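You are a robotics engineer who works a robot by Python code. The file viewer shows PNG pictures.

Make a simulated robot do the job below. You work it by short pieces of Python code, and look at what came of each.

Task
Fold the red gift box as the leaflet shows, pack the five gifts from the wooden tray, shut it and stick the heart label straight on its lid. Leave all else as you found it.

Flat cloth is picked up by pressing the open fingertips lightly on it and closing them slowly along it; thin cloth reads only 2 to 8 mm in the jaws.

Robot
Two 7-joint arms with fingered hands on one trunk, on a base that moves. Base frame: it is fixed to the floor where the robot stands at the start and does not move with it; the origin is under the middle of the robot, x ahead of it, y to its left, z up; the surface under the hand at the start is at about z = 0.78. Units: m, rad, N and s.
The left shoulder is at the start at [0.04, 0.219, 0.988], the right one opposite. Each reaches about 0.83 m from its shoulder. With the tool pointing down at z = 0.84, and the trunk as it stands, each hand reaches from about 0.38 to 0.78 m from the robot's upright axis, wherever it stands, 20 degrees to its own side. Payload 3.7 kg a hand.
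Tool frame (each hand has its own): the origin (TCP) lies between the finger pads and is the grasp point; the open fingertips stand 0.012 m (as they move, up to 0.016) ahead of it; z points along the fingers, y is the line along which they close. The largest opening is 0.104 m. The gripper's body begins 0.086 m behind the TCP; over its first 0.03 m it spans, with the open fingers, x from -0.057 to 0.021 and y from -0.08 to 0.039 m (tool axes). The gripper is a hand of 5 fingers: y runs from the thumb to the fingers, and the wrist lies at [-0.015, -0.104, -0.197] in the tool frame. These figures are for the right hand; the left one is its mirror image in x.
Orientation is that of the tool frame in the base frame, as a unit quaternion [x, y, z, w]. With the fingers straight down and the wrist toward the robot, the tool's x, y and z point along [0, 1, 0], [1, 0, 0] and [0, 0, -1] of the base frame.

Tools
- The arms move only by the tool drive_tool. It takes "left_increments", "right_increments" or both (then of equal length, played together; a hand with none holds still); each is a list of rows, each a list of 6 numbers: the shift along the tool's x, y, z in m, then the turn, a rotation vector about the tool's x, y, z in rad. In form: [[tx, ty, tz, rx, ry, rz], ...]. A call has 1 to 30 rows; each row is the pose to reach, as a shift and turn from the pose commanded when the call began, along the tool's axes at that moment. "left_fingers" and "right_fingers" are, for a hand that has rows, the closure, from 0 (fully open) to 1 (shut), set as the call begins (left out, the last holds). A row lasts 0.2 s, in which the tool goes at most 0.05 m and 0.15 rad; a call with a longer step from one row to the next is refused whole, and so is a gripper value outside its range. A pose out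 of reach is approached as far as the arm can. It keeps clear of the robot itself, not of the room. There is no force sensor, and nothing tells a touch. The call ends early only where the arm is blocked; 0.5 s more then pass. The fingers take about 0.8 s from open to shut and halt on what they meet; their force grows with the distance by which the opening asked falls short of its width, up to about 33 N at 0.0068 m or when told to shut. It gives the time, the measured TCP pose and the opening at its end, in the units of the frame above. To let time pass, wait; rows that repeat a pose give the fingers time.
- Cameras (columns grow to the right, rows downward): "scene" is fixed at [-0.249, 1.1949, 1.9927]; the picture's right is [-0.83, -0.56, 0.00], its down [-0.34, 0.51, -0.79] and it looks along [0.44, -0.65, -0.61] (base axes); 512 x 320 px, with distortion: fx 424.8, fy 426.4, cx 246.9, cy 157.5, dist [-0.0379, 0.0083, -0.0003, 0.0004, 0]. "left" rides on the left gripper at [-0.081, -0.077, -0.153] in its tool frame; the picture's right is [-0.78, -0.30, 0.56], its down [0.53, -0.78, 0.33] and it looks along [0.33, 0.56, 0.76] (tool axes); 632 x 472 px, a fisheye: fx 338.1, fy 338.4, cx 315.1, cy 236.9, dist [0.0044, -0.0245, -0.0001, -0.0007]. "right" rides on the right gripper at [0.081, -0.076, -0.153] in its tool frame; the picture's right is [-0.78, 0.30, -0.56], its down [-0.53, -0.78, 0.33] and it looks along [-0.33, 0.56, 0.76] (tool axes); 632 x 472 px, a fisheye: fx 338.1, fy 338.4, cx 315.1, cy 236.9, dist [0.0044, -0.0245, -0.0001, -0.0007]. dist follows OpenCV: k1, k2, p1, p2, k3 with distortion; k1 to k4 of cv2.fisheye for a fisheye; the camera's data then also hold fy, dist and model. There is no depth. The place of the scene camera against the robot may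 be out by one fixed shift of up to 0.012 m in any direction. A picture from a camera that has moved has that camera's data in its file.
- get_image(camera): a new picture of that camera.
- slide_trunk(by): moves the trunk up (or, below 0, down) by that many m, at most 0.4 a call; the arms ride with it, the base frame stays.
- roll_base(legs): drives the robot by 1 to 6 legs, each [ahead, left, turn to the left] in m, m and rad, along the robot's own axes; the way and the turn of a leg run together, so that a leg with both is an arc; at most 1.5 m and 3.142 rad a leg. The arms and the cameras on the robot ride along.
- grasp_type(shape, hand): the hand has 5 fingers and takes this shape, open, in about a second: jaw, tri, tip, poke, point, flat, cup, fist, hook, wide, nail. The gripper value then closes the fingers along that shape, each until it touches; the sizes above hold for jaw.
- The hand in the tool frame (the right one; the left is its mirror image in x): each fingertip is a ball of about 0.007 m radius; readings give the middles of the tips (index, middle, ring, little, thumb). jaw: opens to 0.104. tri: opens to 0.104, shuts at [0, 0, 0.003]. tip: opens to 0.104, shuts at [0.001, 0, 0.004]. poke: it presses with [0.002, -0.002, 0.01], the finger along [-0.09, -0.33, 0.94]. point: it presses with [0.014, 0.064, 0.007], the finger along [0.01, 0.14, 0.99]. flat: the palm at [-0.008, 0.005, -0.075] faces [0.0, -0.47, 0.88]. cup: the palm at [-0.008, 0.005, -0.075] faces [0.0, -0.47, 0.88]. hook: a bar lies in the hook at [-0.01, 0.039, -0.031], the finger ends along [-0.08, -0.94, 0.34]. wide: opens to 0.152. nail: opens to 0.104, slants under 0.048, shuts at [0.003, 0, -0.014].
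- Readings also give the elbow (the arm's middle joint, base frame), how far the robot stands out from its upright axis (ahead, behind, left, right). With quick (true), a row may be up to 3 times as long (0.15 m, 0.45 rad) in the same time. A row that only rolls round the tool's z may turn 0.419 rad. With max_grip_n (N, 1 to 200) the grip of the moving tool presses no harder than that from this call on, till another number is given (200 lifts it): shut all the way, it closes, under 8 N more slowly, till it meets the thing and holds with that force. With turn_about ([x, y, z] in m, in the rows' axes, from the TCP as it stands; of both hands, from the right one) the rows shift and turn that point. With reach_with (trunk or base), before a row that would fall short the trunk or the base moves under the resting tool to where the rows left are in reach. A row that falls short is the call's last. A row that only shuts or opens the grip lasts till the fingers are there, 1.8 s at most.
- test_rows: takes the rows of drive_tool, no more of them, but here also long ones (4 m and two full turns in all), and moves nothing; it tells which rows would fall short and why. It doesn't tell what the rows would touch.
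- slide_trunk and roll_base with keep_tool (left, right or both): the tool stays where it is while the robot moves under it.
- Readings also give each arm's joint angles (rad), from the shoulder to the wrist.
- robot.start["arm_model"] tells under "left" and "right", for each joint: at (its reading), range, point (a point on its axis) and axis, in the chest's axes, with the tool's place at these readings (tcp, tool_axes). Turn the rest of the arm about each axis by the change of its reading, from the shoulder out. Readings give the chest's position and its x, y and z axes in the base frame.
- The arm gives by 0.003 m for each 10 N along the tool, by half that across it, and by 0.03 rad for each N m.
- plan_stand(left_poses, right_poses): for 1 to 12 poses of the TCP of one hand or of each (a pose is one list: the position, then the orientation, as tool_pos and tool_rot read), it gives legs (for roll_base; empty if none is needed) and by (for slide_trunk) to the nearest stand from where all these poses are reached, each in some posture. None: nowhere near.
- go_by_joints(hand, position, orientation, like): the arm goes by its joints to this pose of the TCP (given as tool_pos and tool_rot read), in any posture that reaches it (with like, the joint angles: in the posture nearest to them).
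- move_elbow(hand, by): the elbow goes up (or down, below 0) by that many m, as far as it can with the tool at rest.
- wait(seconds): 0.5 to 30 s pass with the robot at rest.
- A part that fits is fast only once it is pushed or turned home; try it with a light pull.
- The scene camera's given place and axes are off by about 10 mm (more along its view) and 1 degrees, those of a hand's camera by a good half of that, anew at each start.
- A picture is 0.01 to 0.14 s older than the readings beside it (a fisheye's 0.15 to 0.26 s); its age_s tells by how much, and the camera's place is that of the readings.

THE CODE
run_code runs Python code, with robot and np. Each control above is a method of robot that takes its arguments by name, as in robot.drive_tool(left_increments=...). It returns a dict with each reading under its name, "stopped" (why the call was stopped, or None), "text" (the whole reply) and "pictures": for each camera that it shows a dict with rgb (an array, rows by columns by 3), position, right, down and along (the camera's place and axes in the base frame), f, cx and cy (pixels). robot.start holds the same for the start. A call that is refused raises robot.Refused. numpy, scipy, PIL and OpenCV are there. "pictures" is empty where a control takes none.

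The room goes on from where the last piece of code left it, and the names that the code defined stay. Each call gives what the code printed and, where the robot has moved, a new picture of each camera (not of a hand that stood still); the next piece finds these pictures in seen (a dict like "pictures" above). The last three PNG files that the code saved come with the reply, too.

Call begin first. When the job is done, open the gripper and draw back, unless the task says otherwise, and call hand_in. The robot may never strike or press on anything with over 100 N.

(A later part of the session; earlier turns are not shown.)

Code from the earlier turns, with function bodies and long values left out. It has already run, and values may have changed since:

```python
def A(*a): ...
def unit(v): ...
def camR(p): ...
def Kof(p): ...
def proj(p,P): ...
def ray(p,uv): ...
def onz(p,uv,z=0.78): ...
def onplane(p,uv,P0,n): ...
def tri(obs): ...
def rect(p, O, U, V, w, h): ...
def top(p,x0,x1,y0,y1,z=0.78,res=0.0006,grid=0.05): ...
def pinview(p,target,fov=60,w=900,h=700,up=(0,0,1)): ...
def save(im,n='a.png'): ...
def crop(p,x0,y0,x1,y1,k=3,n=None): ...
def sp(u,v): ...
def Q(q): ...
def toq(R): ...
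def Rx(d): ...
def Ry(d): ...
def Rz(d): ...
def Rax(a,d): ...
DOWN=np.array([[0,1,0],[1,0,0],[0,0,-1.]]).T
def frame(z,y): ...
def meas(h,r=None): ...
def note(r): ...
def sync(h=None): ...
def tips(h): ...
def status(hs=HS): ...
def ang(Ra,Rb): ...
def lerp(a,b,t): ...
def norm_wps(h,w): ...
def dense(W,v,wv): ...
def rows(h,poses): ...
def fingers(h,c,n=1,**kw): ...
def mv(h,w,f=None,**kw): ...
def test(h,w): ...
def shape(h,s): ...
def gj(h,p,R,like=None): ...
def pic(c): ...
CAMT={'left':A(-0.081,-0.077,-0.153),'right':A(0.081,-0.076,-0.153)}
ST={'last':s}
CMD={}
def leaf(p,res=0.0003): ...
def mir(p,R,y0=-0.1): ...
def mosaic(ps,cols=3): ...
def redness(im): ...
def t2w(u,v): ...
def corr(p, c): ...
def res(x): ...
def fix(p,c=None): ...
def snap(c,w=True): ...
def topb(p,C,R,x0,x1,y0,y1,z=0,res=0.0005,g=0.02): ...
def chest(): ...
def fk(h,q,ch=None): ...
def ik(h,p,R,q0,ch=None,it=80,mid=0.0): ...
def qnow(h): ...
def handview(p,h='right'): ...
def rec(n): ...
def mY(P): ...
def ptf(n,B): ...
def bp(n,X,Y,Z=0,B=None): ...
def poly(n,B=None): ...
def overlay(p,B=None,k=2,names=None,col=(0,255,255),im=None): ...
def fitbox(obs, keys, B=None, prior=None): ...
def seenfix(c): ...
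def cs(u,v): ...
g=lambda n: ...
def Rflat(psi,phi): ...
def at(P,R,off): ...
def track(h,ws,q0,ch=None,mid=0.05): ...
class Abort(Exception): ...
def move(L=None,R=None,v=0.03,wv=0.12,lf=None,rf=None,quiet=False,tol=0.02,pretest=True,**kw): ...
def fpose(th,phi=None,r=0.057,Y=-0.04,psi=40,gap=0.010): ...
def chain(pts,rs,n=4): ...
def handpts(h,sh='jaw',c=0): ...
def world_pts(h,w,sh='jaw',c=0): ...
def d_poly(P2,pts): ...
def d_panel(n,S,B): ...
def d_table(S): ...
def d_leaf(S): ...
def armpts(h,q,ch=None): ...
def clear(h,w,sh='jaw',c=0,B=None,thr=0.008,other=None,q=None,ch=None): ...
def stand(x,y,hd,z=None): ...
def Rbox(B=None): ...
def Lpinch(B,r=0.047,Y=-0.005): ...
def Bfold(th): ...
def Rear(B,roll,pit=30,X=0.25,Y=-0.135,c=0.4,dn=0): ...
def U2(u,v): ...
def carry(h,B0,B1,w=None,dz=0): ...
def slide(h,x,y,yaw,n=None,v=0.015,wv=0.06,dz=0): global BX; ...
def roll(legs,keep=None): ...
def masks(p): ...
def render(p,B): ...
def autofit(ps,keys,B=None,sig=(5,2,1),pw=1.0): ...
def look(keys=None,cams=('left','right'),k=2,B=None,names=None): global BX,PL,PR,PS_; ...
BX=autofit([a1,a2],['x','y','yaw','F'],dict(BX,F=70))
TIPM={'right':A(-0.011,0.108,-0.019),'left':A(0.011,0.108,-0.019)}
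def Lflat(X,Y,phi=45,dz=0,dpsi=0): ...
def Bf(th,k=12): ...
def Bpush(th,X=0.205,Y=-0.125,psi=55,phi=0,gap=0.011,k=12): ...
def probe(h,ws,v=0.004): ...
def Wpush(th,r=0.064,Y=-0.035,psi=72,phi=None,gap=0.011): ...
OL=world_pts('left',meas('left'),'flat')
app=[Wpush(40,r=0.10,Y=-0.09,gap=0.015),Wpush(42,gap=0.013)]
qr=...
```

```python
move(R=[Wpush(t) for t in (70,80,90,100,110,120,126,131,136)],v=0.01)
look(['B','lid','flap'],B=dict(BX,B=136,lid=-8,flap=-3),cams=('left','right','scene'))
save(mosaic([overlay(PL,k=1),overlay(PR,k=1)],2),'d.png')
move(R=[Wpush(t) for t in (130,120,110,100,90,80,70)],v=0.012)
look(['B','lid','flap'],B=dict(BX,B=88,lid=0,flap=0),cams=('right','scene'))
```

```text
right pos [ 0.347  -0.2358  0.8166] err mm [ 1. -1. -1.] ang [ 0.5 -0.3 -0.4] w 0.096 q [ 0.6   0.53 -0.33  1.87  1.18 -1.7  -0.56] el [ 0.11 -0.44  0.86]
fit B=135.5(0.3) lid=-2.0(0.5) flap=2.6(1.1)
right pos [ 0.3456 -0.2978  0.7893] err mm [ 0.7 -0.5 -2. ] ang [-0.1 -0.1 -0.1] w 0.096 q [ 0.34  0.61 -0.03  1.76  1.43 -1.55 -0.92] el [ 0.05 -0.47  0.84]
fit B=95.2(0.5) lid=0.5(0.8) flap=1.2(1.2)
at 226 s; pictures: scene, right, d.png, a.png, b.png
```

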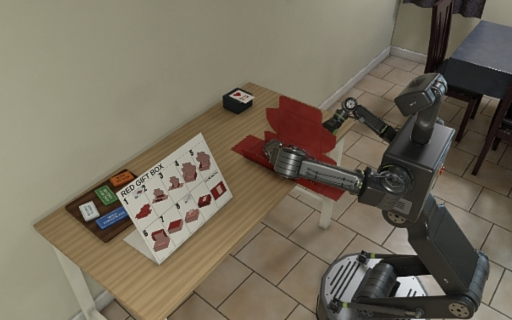

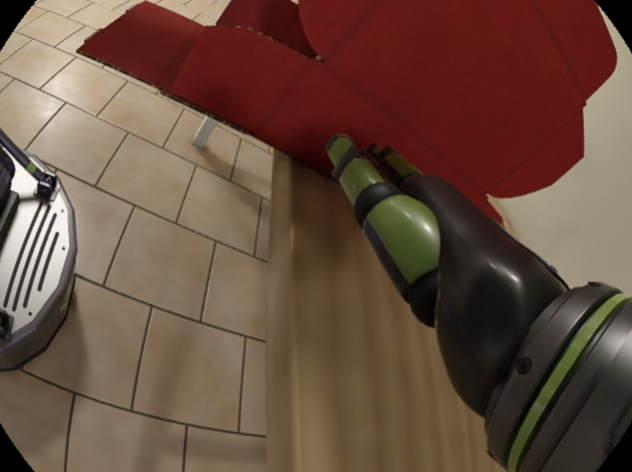

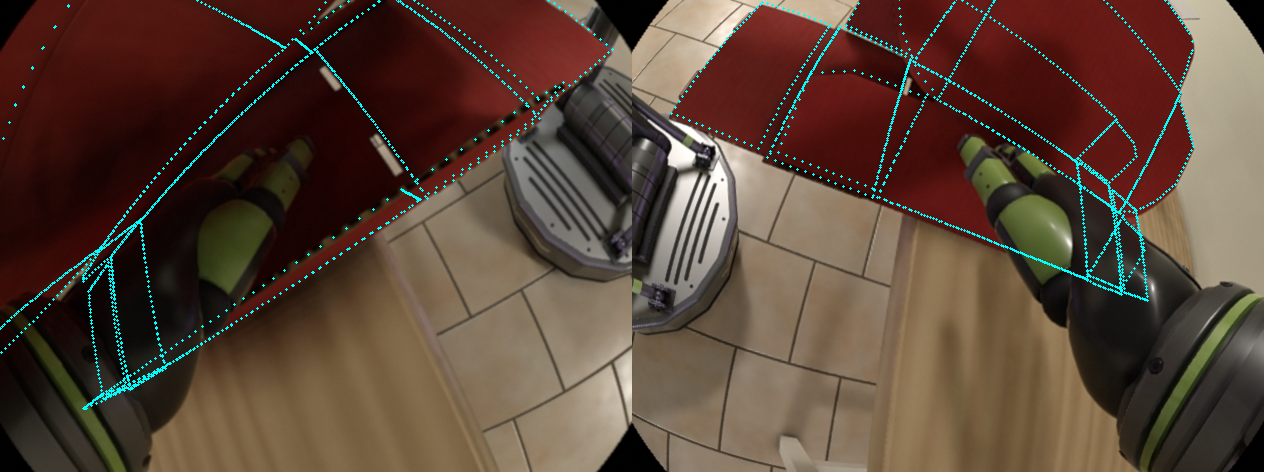

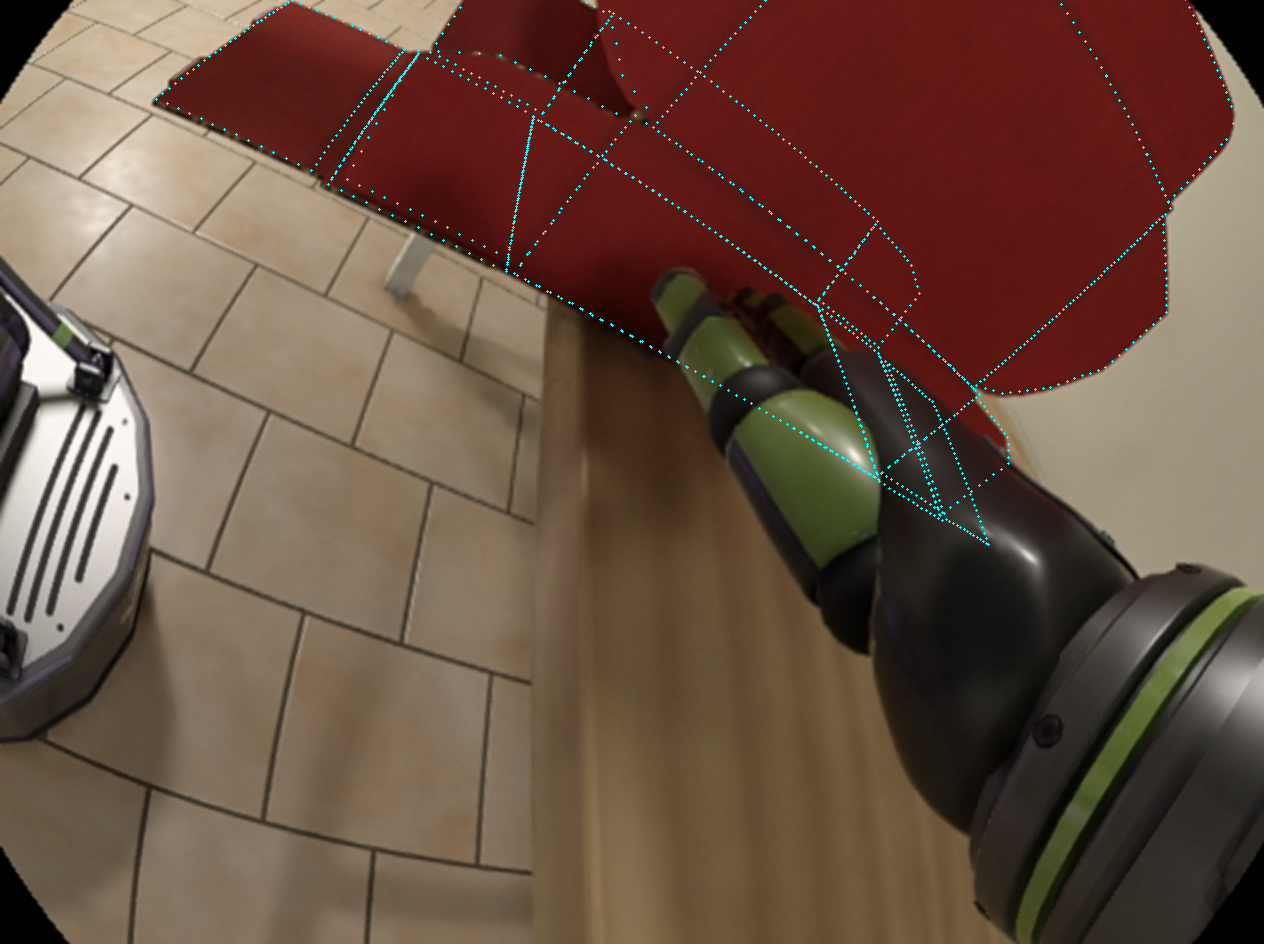

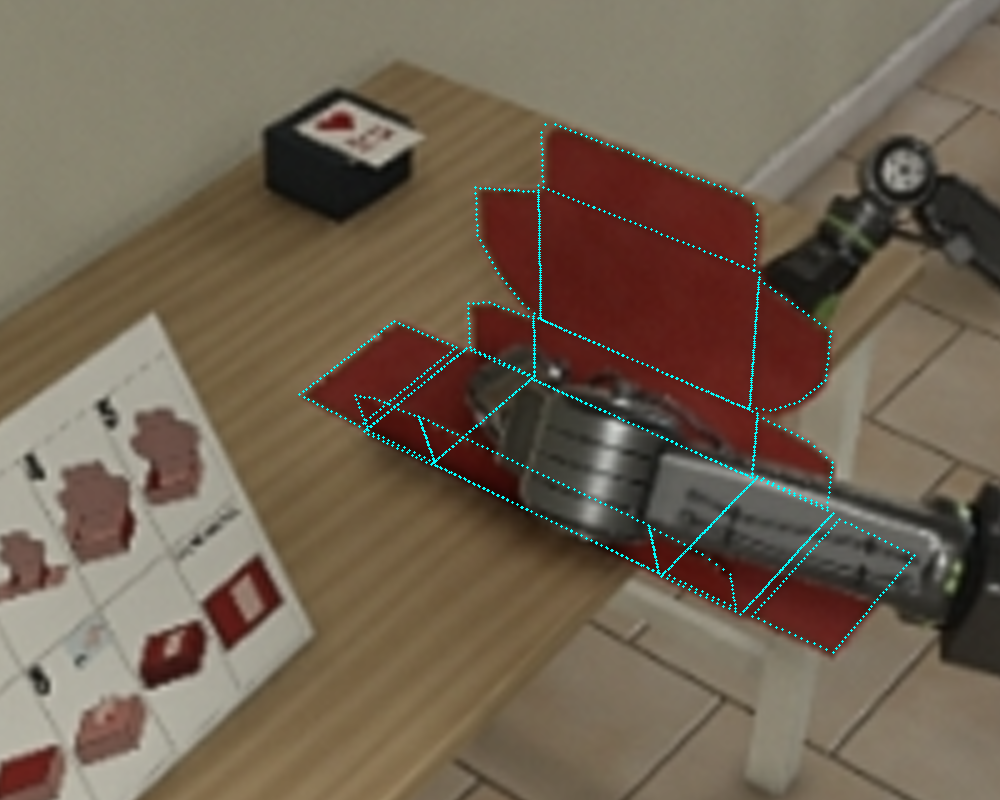

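```python
move(L=[Lflat(0.012,-0.03,38,dz=0.005),Lflat(-0.02,-0.03,38,dz=0.07),Lflat(-0.06,-0.02,38,dz=0.14)],v=0.02)
move(R=[(CMD['right'][0]+A(-0.02,-0.06,0.03),None),([0.30,-0.42,0.95],Rz(60)@DOWN)],v=0.03)
shape('left','jaw'); fingers('left',0.6,quiet=True)
wl=Lpinch(BX); up=(wl[0]-wl[1][:,2]*0.085,wl[1])
move(L=[up],v=0.03)
look(['x','y','yaw','B','lid'],cams=('left','right','scene'))
```

```text
left pos [0.4046 0.0747 0.9268] err mm [-0.5  0.2 -1.2] ang [-0.1  0.   0.2] w 0.0962 q [ 2.08  0.58 -2.19  1.44 -0.66  1.08  2.04] el [0.19 0.31 1.2 ]
right pos [ 0.3008 -0.4202  0.948 ] err mm [ 0.8 -0.2 -2. ] ang [-0.1  0.  -0. ] w 0.096 q [ 0.57  1.09  0.01  1.85  1.7  -1.73 -0.55] el [ 0.03 -0.57  0.96]
left pos [0.4286 0.0282 0.9015] err mm [-0.1 -0.2 -1.1] ang [ 0.2  0.  -0. ] w 0.0425 q [ 1.72  0.67 -1.92  1.28 -0.37  1.02  1.68] el [0.2  0.33 1.11]
fit x=0.4274 y=-0.0889 yaw=-93.9(0.1) B=101.5(0.4) lid=-10.7(0.6)
at 236 s; pictures: scene, right, left, a.png, b.png, c.png
```

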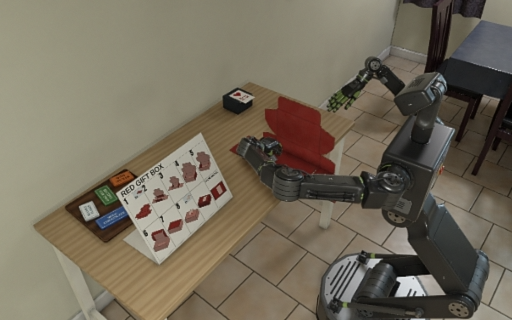

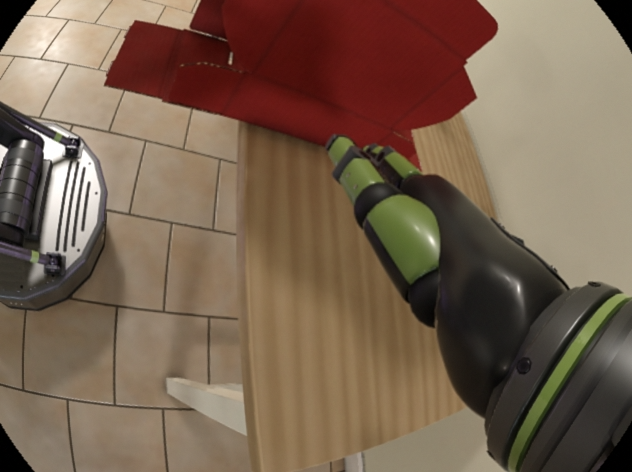

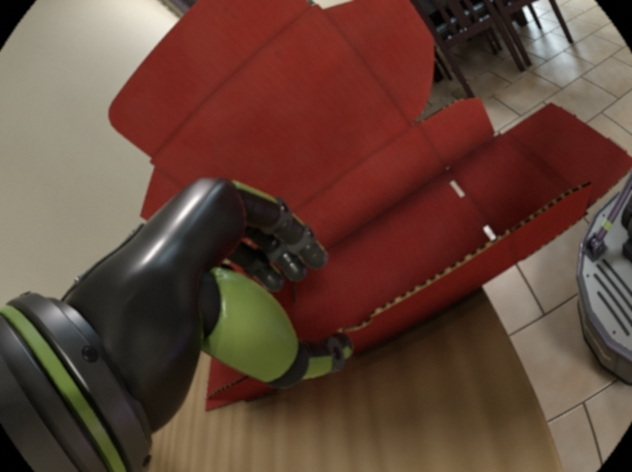

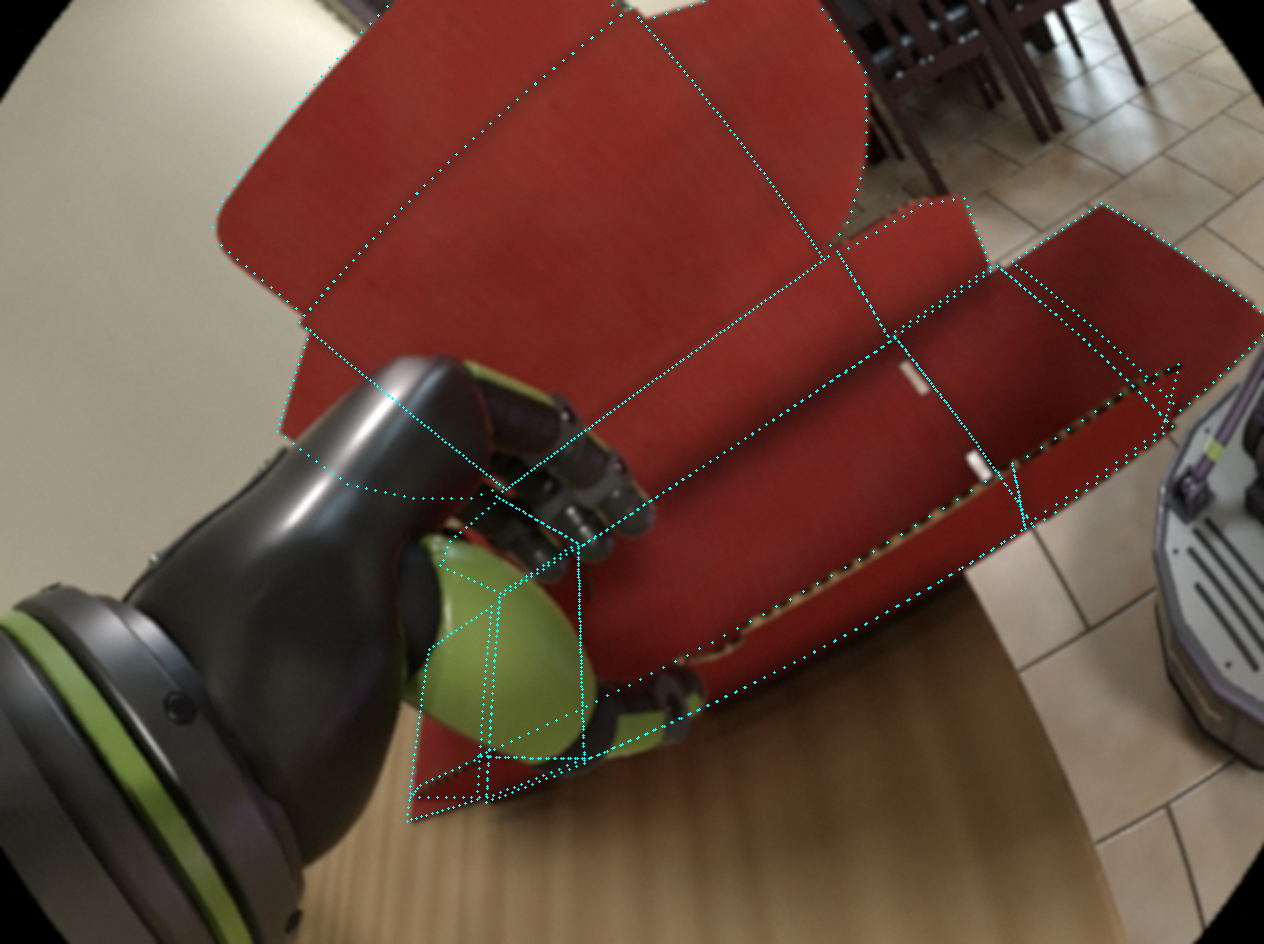

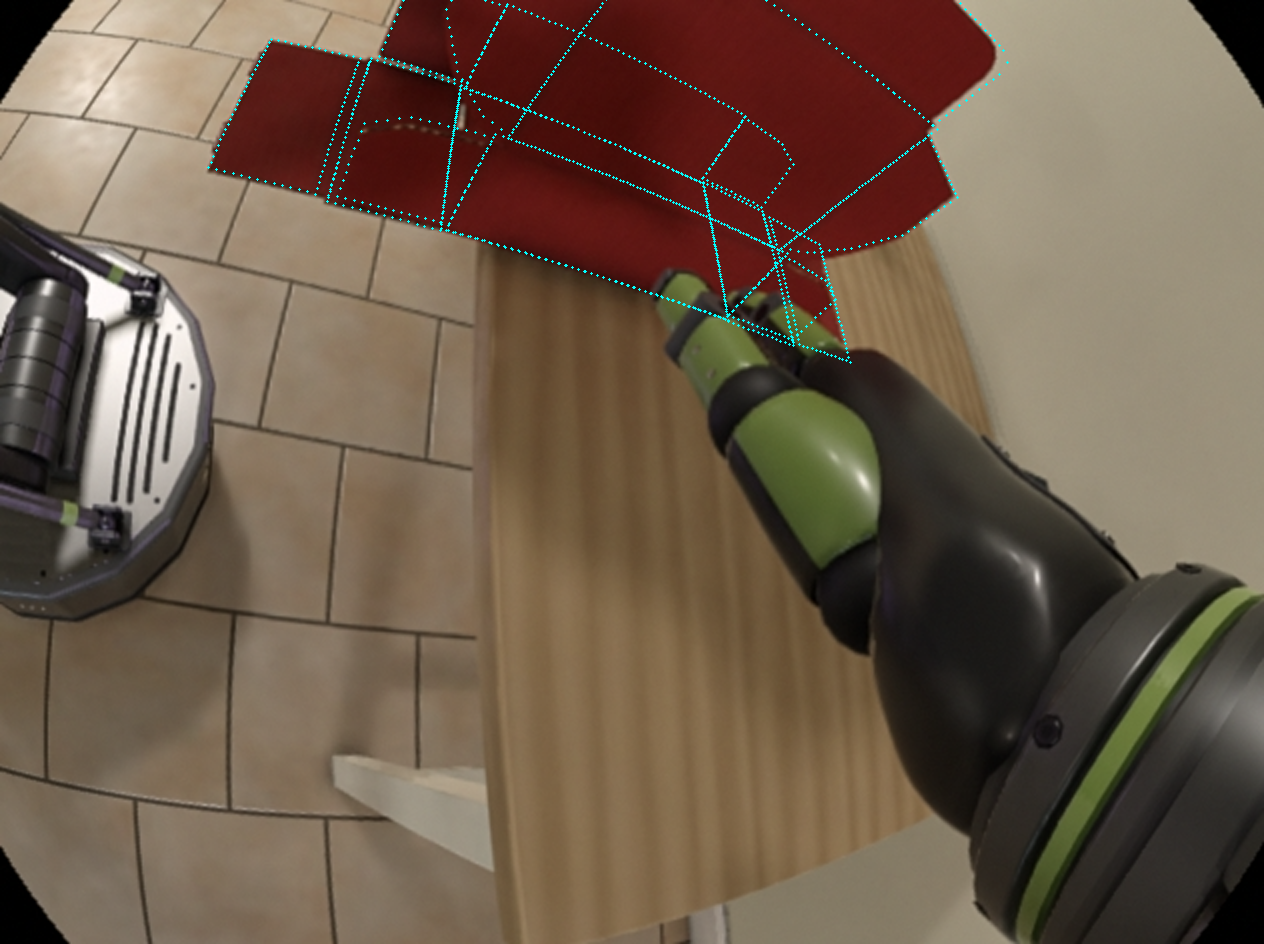

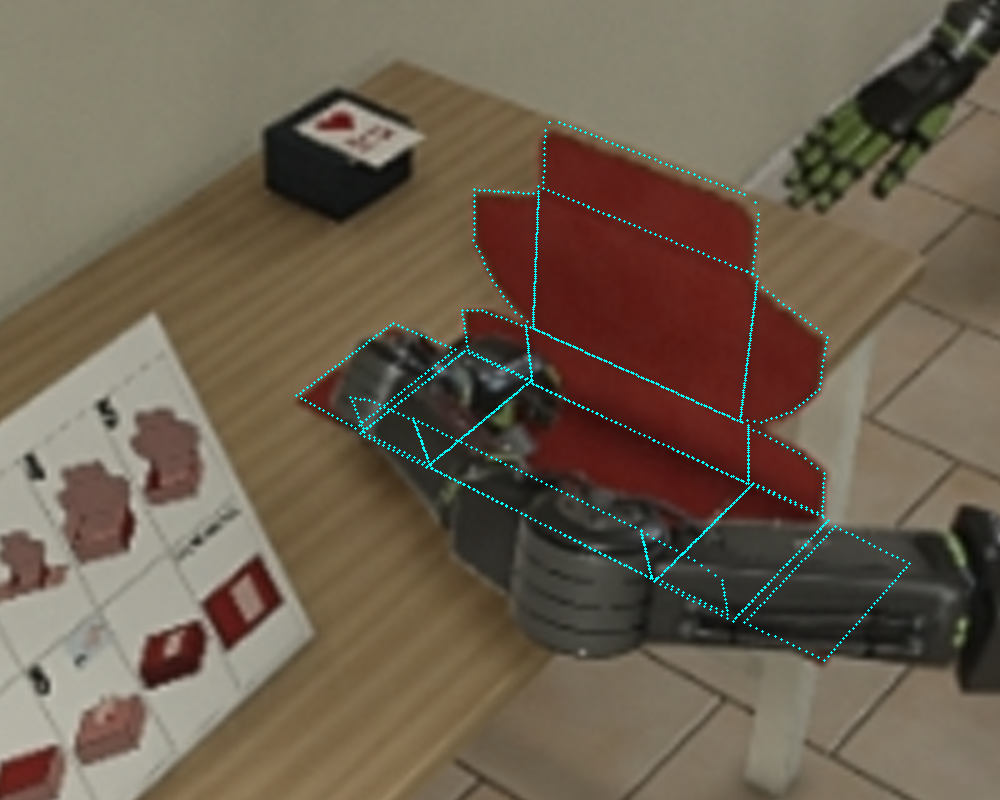

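```python
wl=Lpinch(BX,r=0.046); wl=(wl[0],Rz(-5)@wl[1])
move(L=[(wl[0]-wl[1][:,2]*0.075,wl[1]),wl],v=0.02)
fingers('left',1.0,max_grip_n=20,quiet=True); print(ST['last']['left_fingertips'])
move(R=[([0.30,-0.52,1.0],Rz(45)@DOWN)],v=0.03,quiet=True)
slide('left',0.44,-0.13,-88,dz=0.001)
slide('left',0.45,-0.16,-45)
look(['x','y','yaw','B','lid'],cams=('left','right','scene'))
```

```text
left pos [0.4303 0.0066 0.8197] err mm [ 1.4  0.1 -2.1] ang [0.2 0.1 0.1] w 0.0425 q [ 1.53  0.55 -1.89  1.12 -0.38  1.06  1.51] el [0.22 0.3  1.06]
[[-0.0048, 0.0063, 0.0028], [0.0112, 0.0053, 0.0039], [0.0274, 0.003, 0.0001], [0.0433, 0.0041, -0.0125], [-0.0003, -0.0074, 0.0022]]
left pos [ 0.4317 -0.036   0.8209] err mm [ 0.  -1.1 -1.9] ang [ 0.1 -0.2  0. ] w 0.0001 q [ 1.55  0.52 -1.9   1.22 -0.39  0.87  1.62] el [0.22 0.29 1.06]
left pos [ 0.3771 -0.0961  0.8217] err mm [-1.9  0.  -1.1] ang [ 0.1  0.1 -0.2] w 0.0001 q [ 1.93  0.37 -2.39  1.96 -0.11 -0.45  2.11] el [0.23 0.25 1.17]
fit x=0.4506 y=-0.1610 yaw=-43.2(0.1) B=94.3(0.3) lid=-3.2(0.4)
at 246 s; pictures: scene, right, left, a.png, b.png, c.png
```

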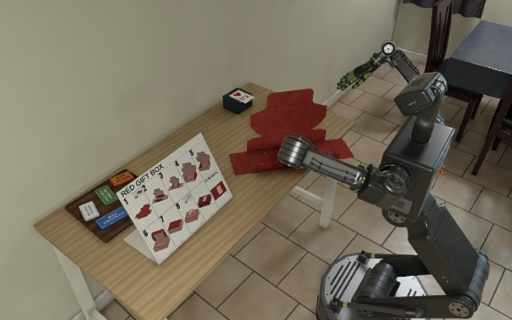

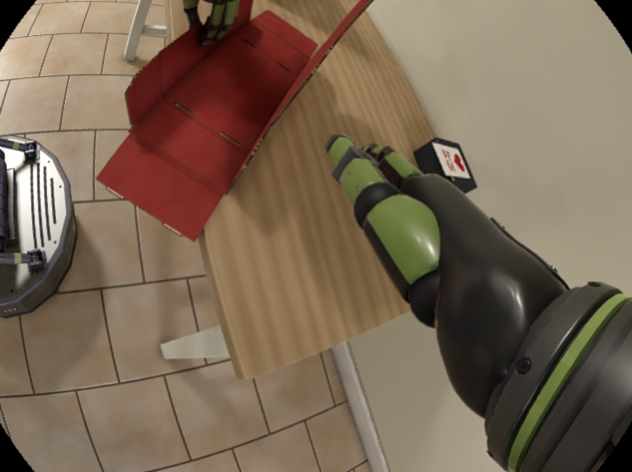

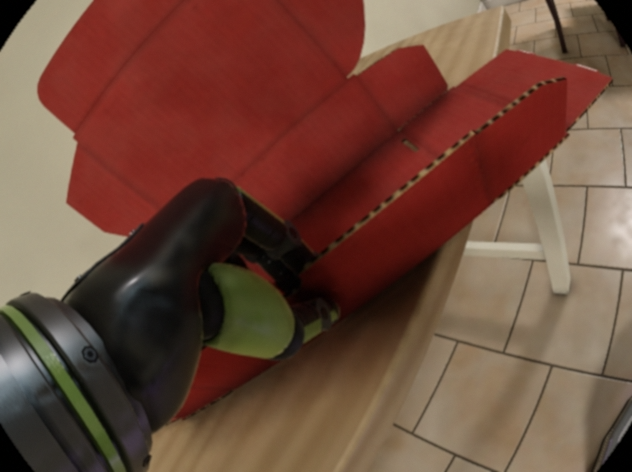

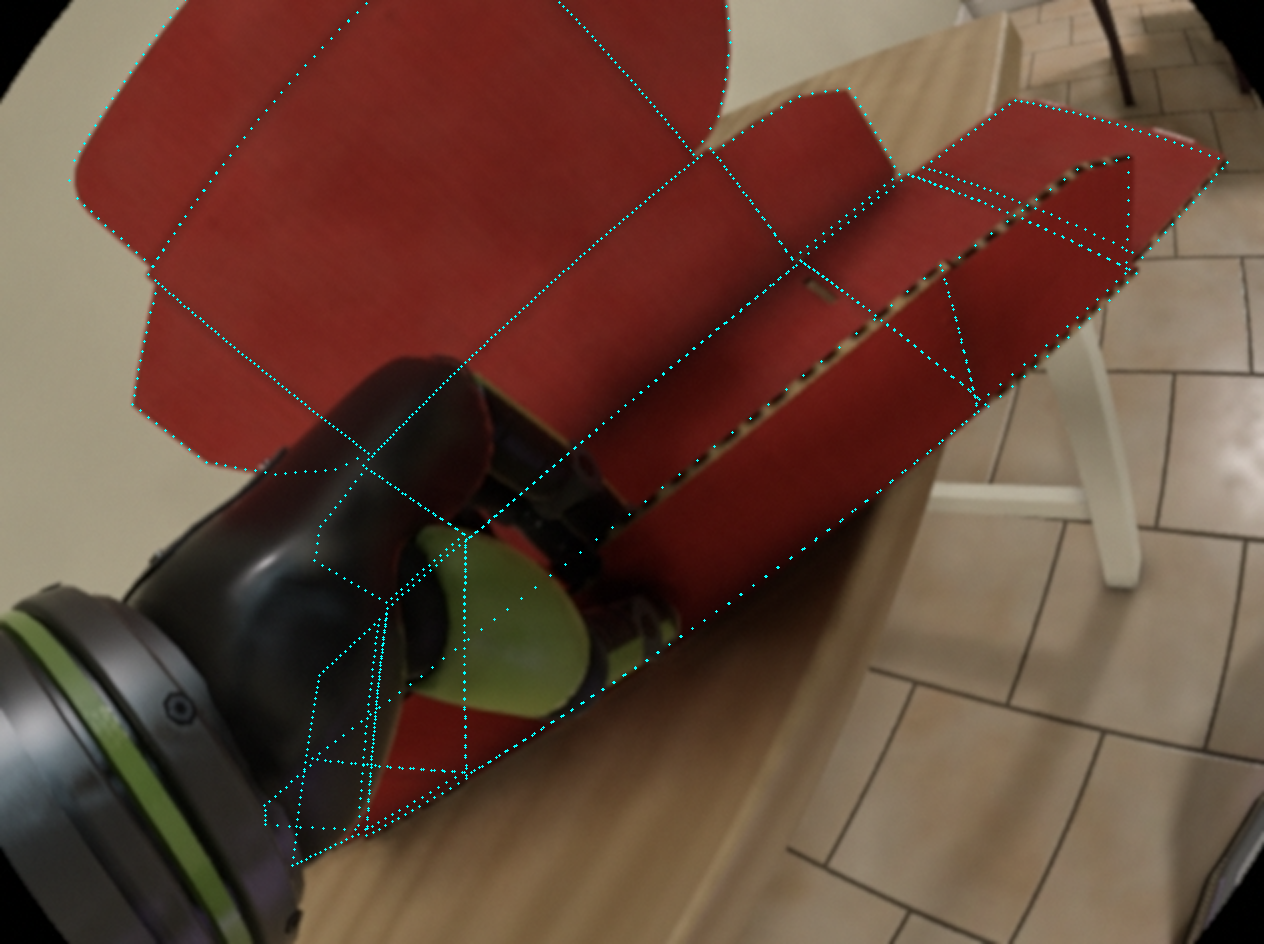

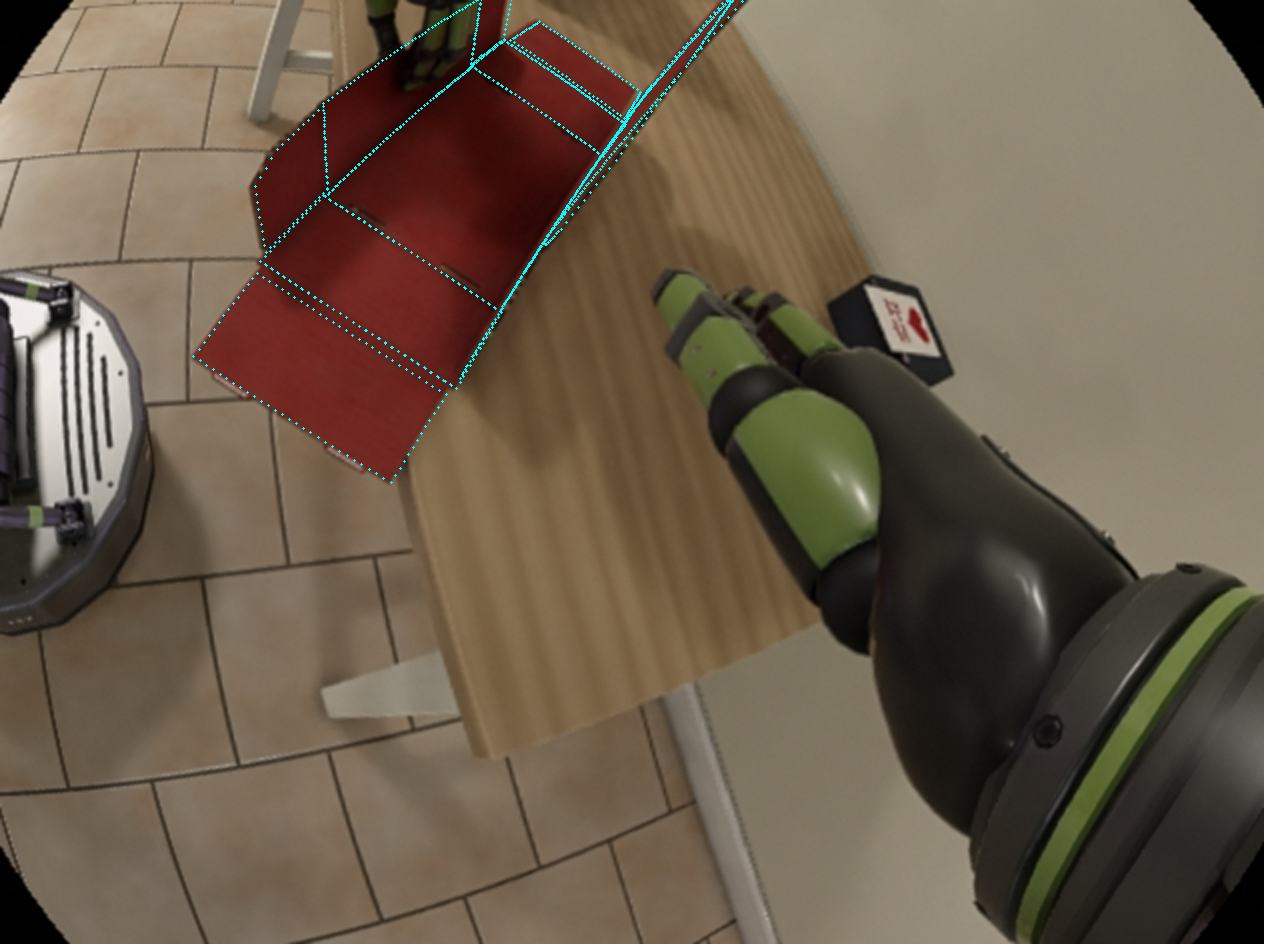

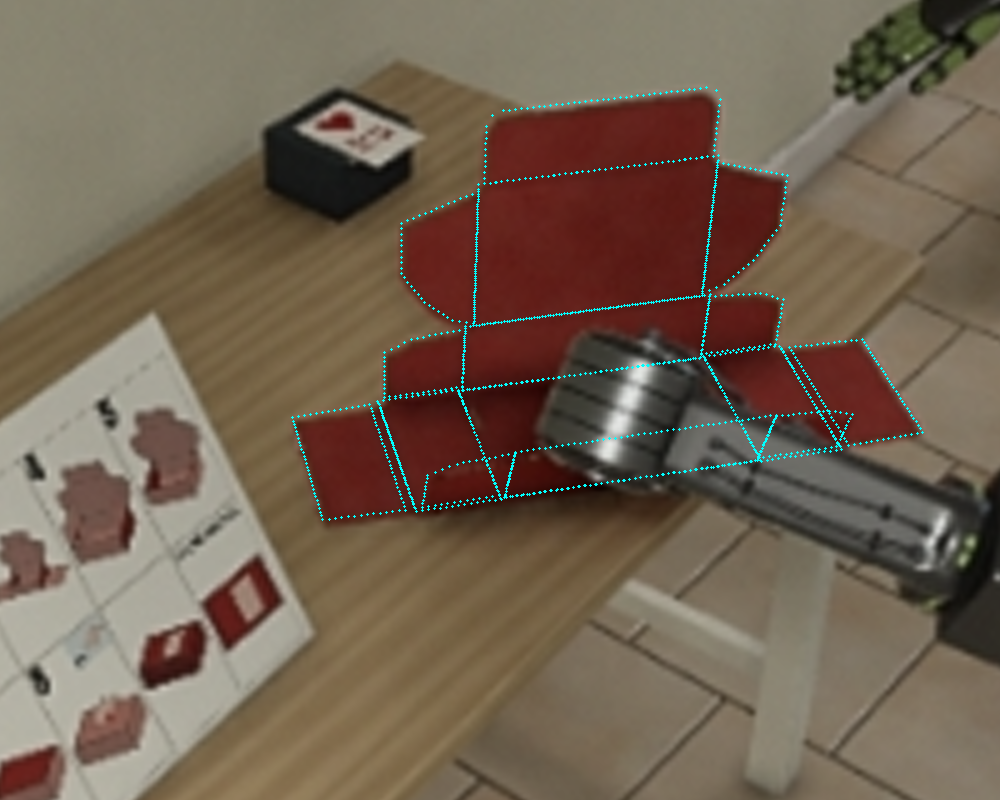

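```python
roll([[-0.04,-0.09,0]],keep='left')
slide('left',0.445,-0.16,-2.6)
look(['x','y','yaw','B','lid'],cams=('left','right','scene'))
```

```text
robot [-0.1378, -0.1582, 0.004] None []
left pos [ 0.3781 -0.0955  0.8215] err mm [-0.9  0.6 -1.3] ang [ 0.1  0.1 -0.1] w 0.0001 q [ 1.89  0.64 -2.38  1.86 -0.23 -0.18  2.02] el [0.15 0.24 1.15]
left pos [ 0.3488 -0.157   0.8219] err mm [1.4 0.5 0.4] ang [ 0.4 -0.4 -0.3] w 0.0001 q [ 1.74  0.3  -2.13  2.06  0.41 -1.29  2.02] el [0.2  0.14 1.12]
fit x=0.4435 y=-0.1584 yaw=-2.2(0.1) B=96.2(0.4) lid=-7.6(0.6)
at 253 s; pictures: scene, right, left, a.png, b.png, c.png
```

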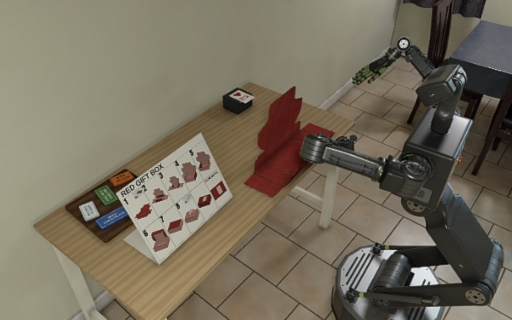

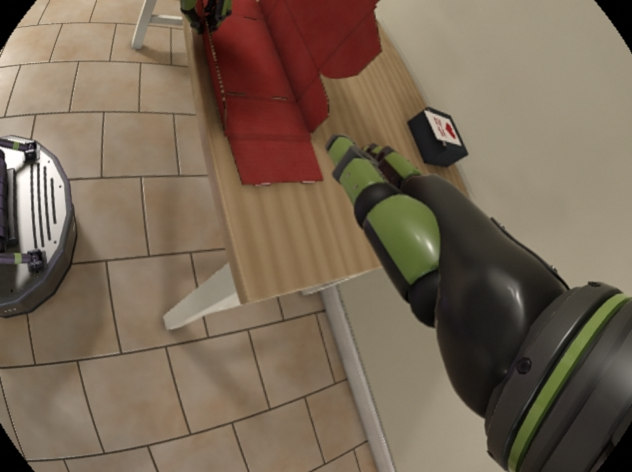

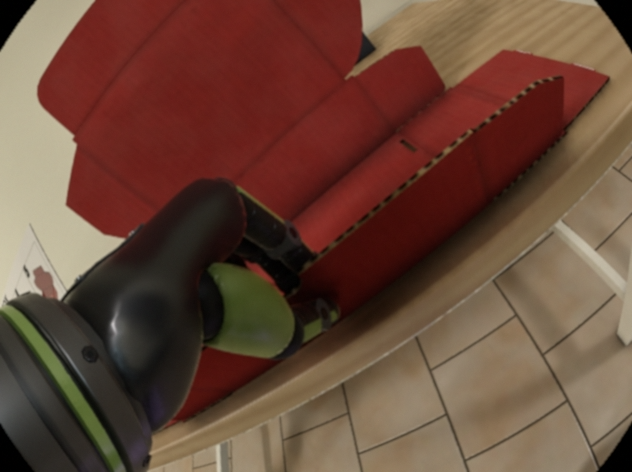

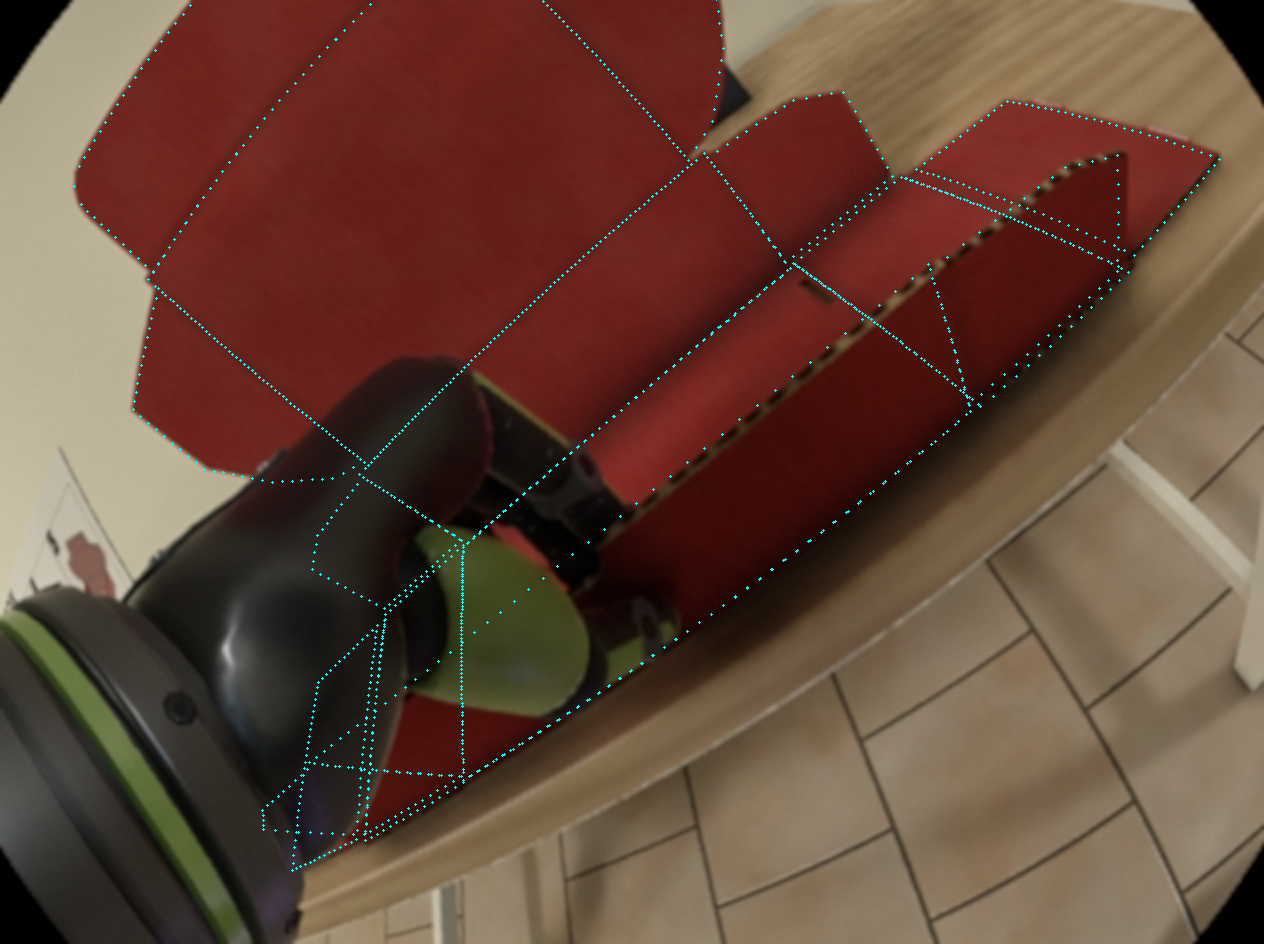

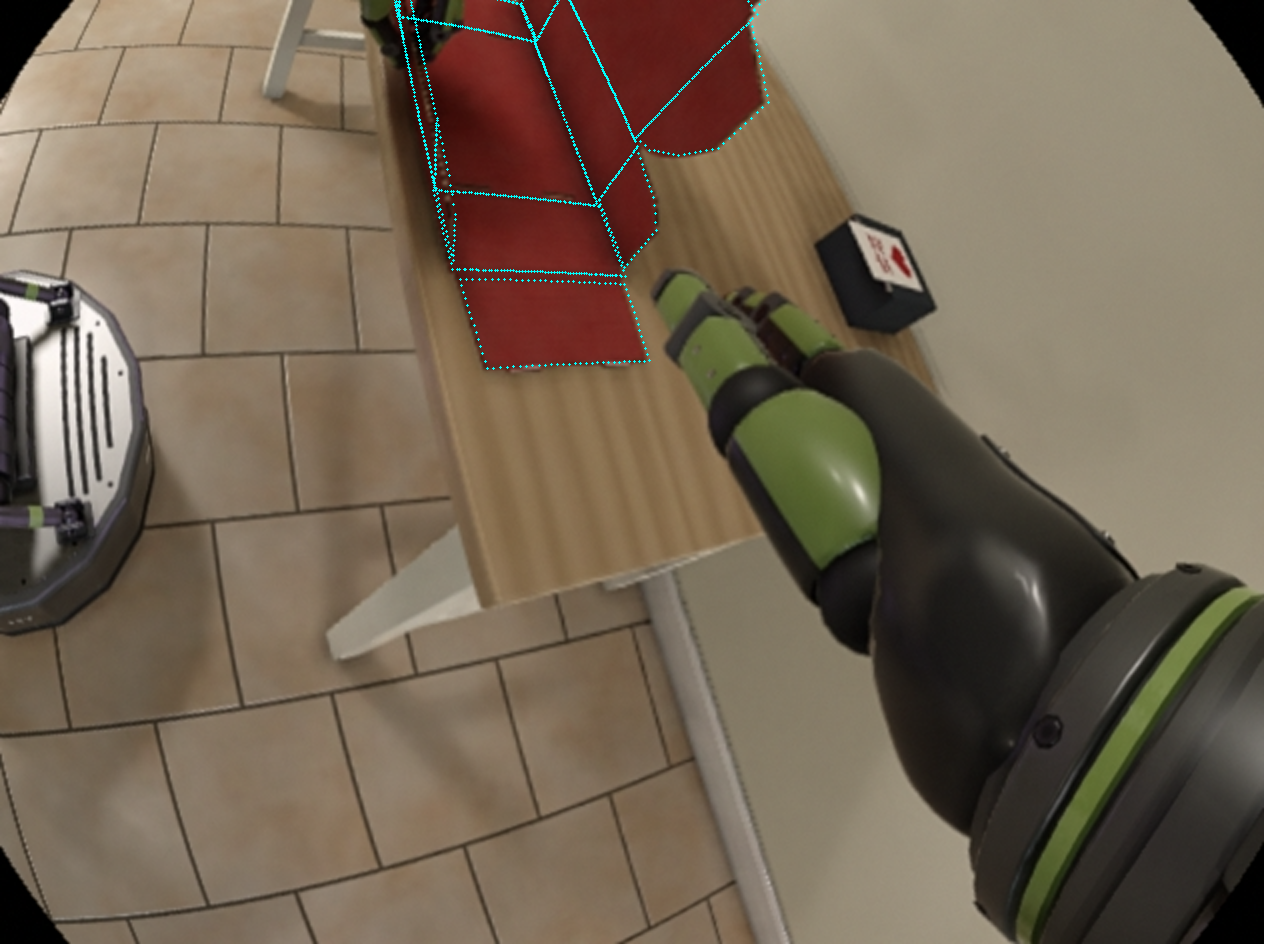

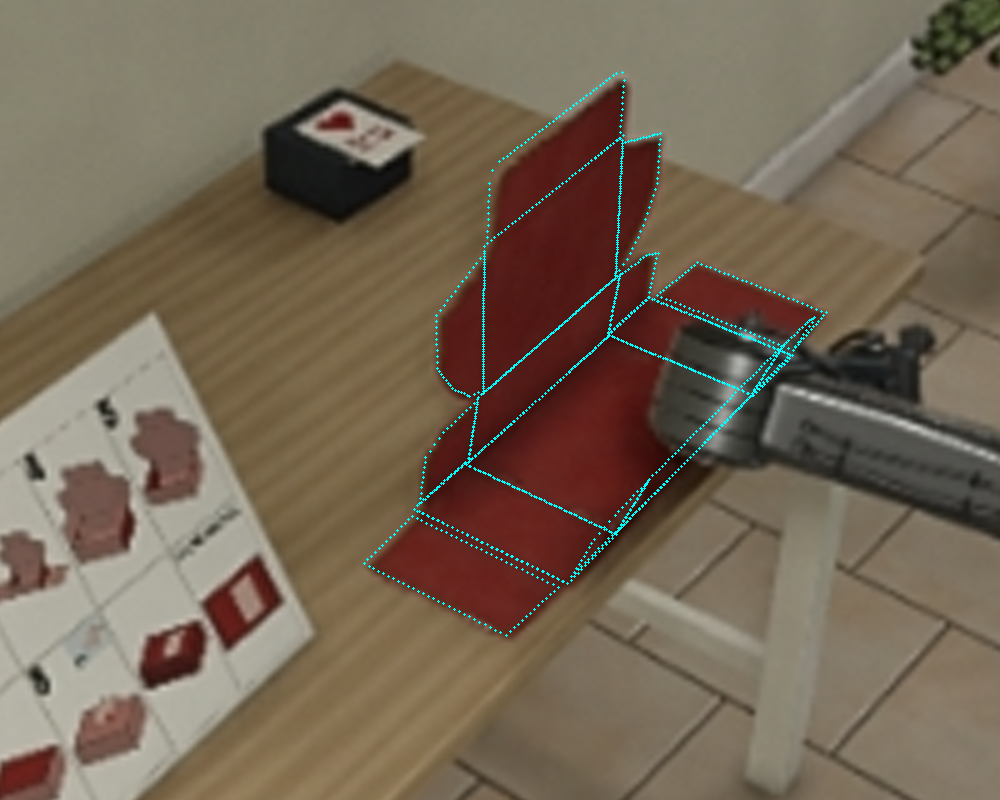

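```python
def aim(h,campos,psi,pitch):
    R=Rz(psi)@Ry(-pitch)@DOWN; return (A(campos)-R@CAMT[h],R)
wv_=aim('right',[0.40,-0.66,1.0],95,22); print(wv_[0],clear('right',wv_,'flat',thr=0.03)); print(test('right',[wv_]).split('\n')[0])
W0=CMD['left']; F0=70
def Fold(th,hr=0.8,dz=0.0):
    c=bp('base',-0.0785,0,0); ax=Rbox()@A(0,1,0)
    return (c+Rax(ax,th-F0)@(W0[0]-c)+A(0,0,dz),Rax(ax,(th-F0)*hr)@W0[1])
for th in (100,115,130): print(th,clear('left',Fold(th),'jaw',1,B=dict(BX,F=th),thr=0.02))
print(test('left',[Fold(t) for t in (85,100,115,130)]).split('\n')[0])
```

```text
[ 0.4696 -0.5256  0.8866] 
right hand would fall short: row 1 (row 1: the arm is stretched; short by 0.063 m and 0.244 rad; no clear posture reaches the last pose from here; it does with the base 0.2 m ahead and 0.0 to the left; with reach_with the robot looks for a place from which the rows are in reach)
100 i-F:-3 m-F:-1 r-F:2 l-F:3 t-F:-3
115 i-F:-3 m-F:-1 r-F:2 l-F:1 t-F:-3
130 i-F:-3 m-base:20 m-F:0 r-F:2 l-F:0 t-F:-3
every row is in reach
at 253 s; pictures: scene
```

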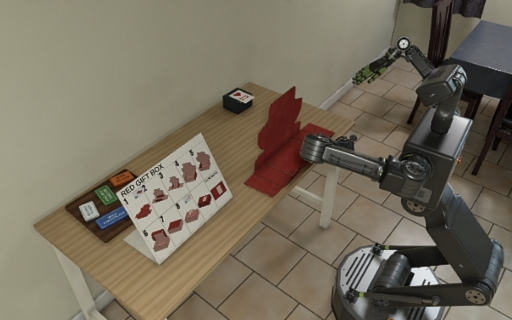

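```python
wv_=aim('right',[0.27,-0.62,1.0],68,15); print(clear('right',wv_,'flat',thr=0.03))
move(R=[wv_],v=0.04)
move(L=[Fold(t,hr=0.9,dz=-0.0015) for t in (78,86,94,102,110,118,126)],v=0.01,wv=0.07)
look(['x','y','yaw','F','B','lid'],B=dict(BX,F=122),cams=('left','right','scene'))
```

```text
right pos [ 0.3875 -0.5462  0.8736] err mm [ 0.1 -0.6  1.7] ang [0.3 0.  0.1] w 0.096 q [ 0.85  0.84 -0.22  1.08  1.66 -1.68 -1.21] el [ 0.07 -0.61  0.95]
left pos [ 0.3909 -0.1568  0.8198] err mm [0.6 2.4 3.9] ang [-0.   0.1 -0.1] w 0.0001 q [ 1.68  0.16 -1.91  1.13  1.79 -1.18  0.81] el [0.21 0.09 1.11]
fit x=0.4544 y=-0.1574 yaw=-0.2(0.1) F=110.5(1.8) B=93.2(0.3) lid=-2.1(0.5)
at 259 s; pictures: scene, right, left, a.png, b.png, c.png
```

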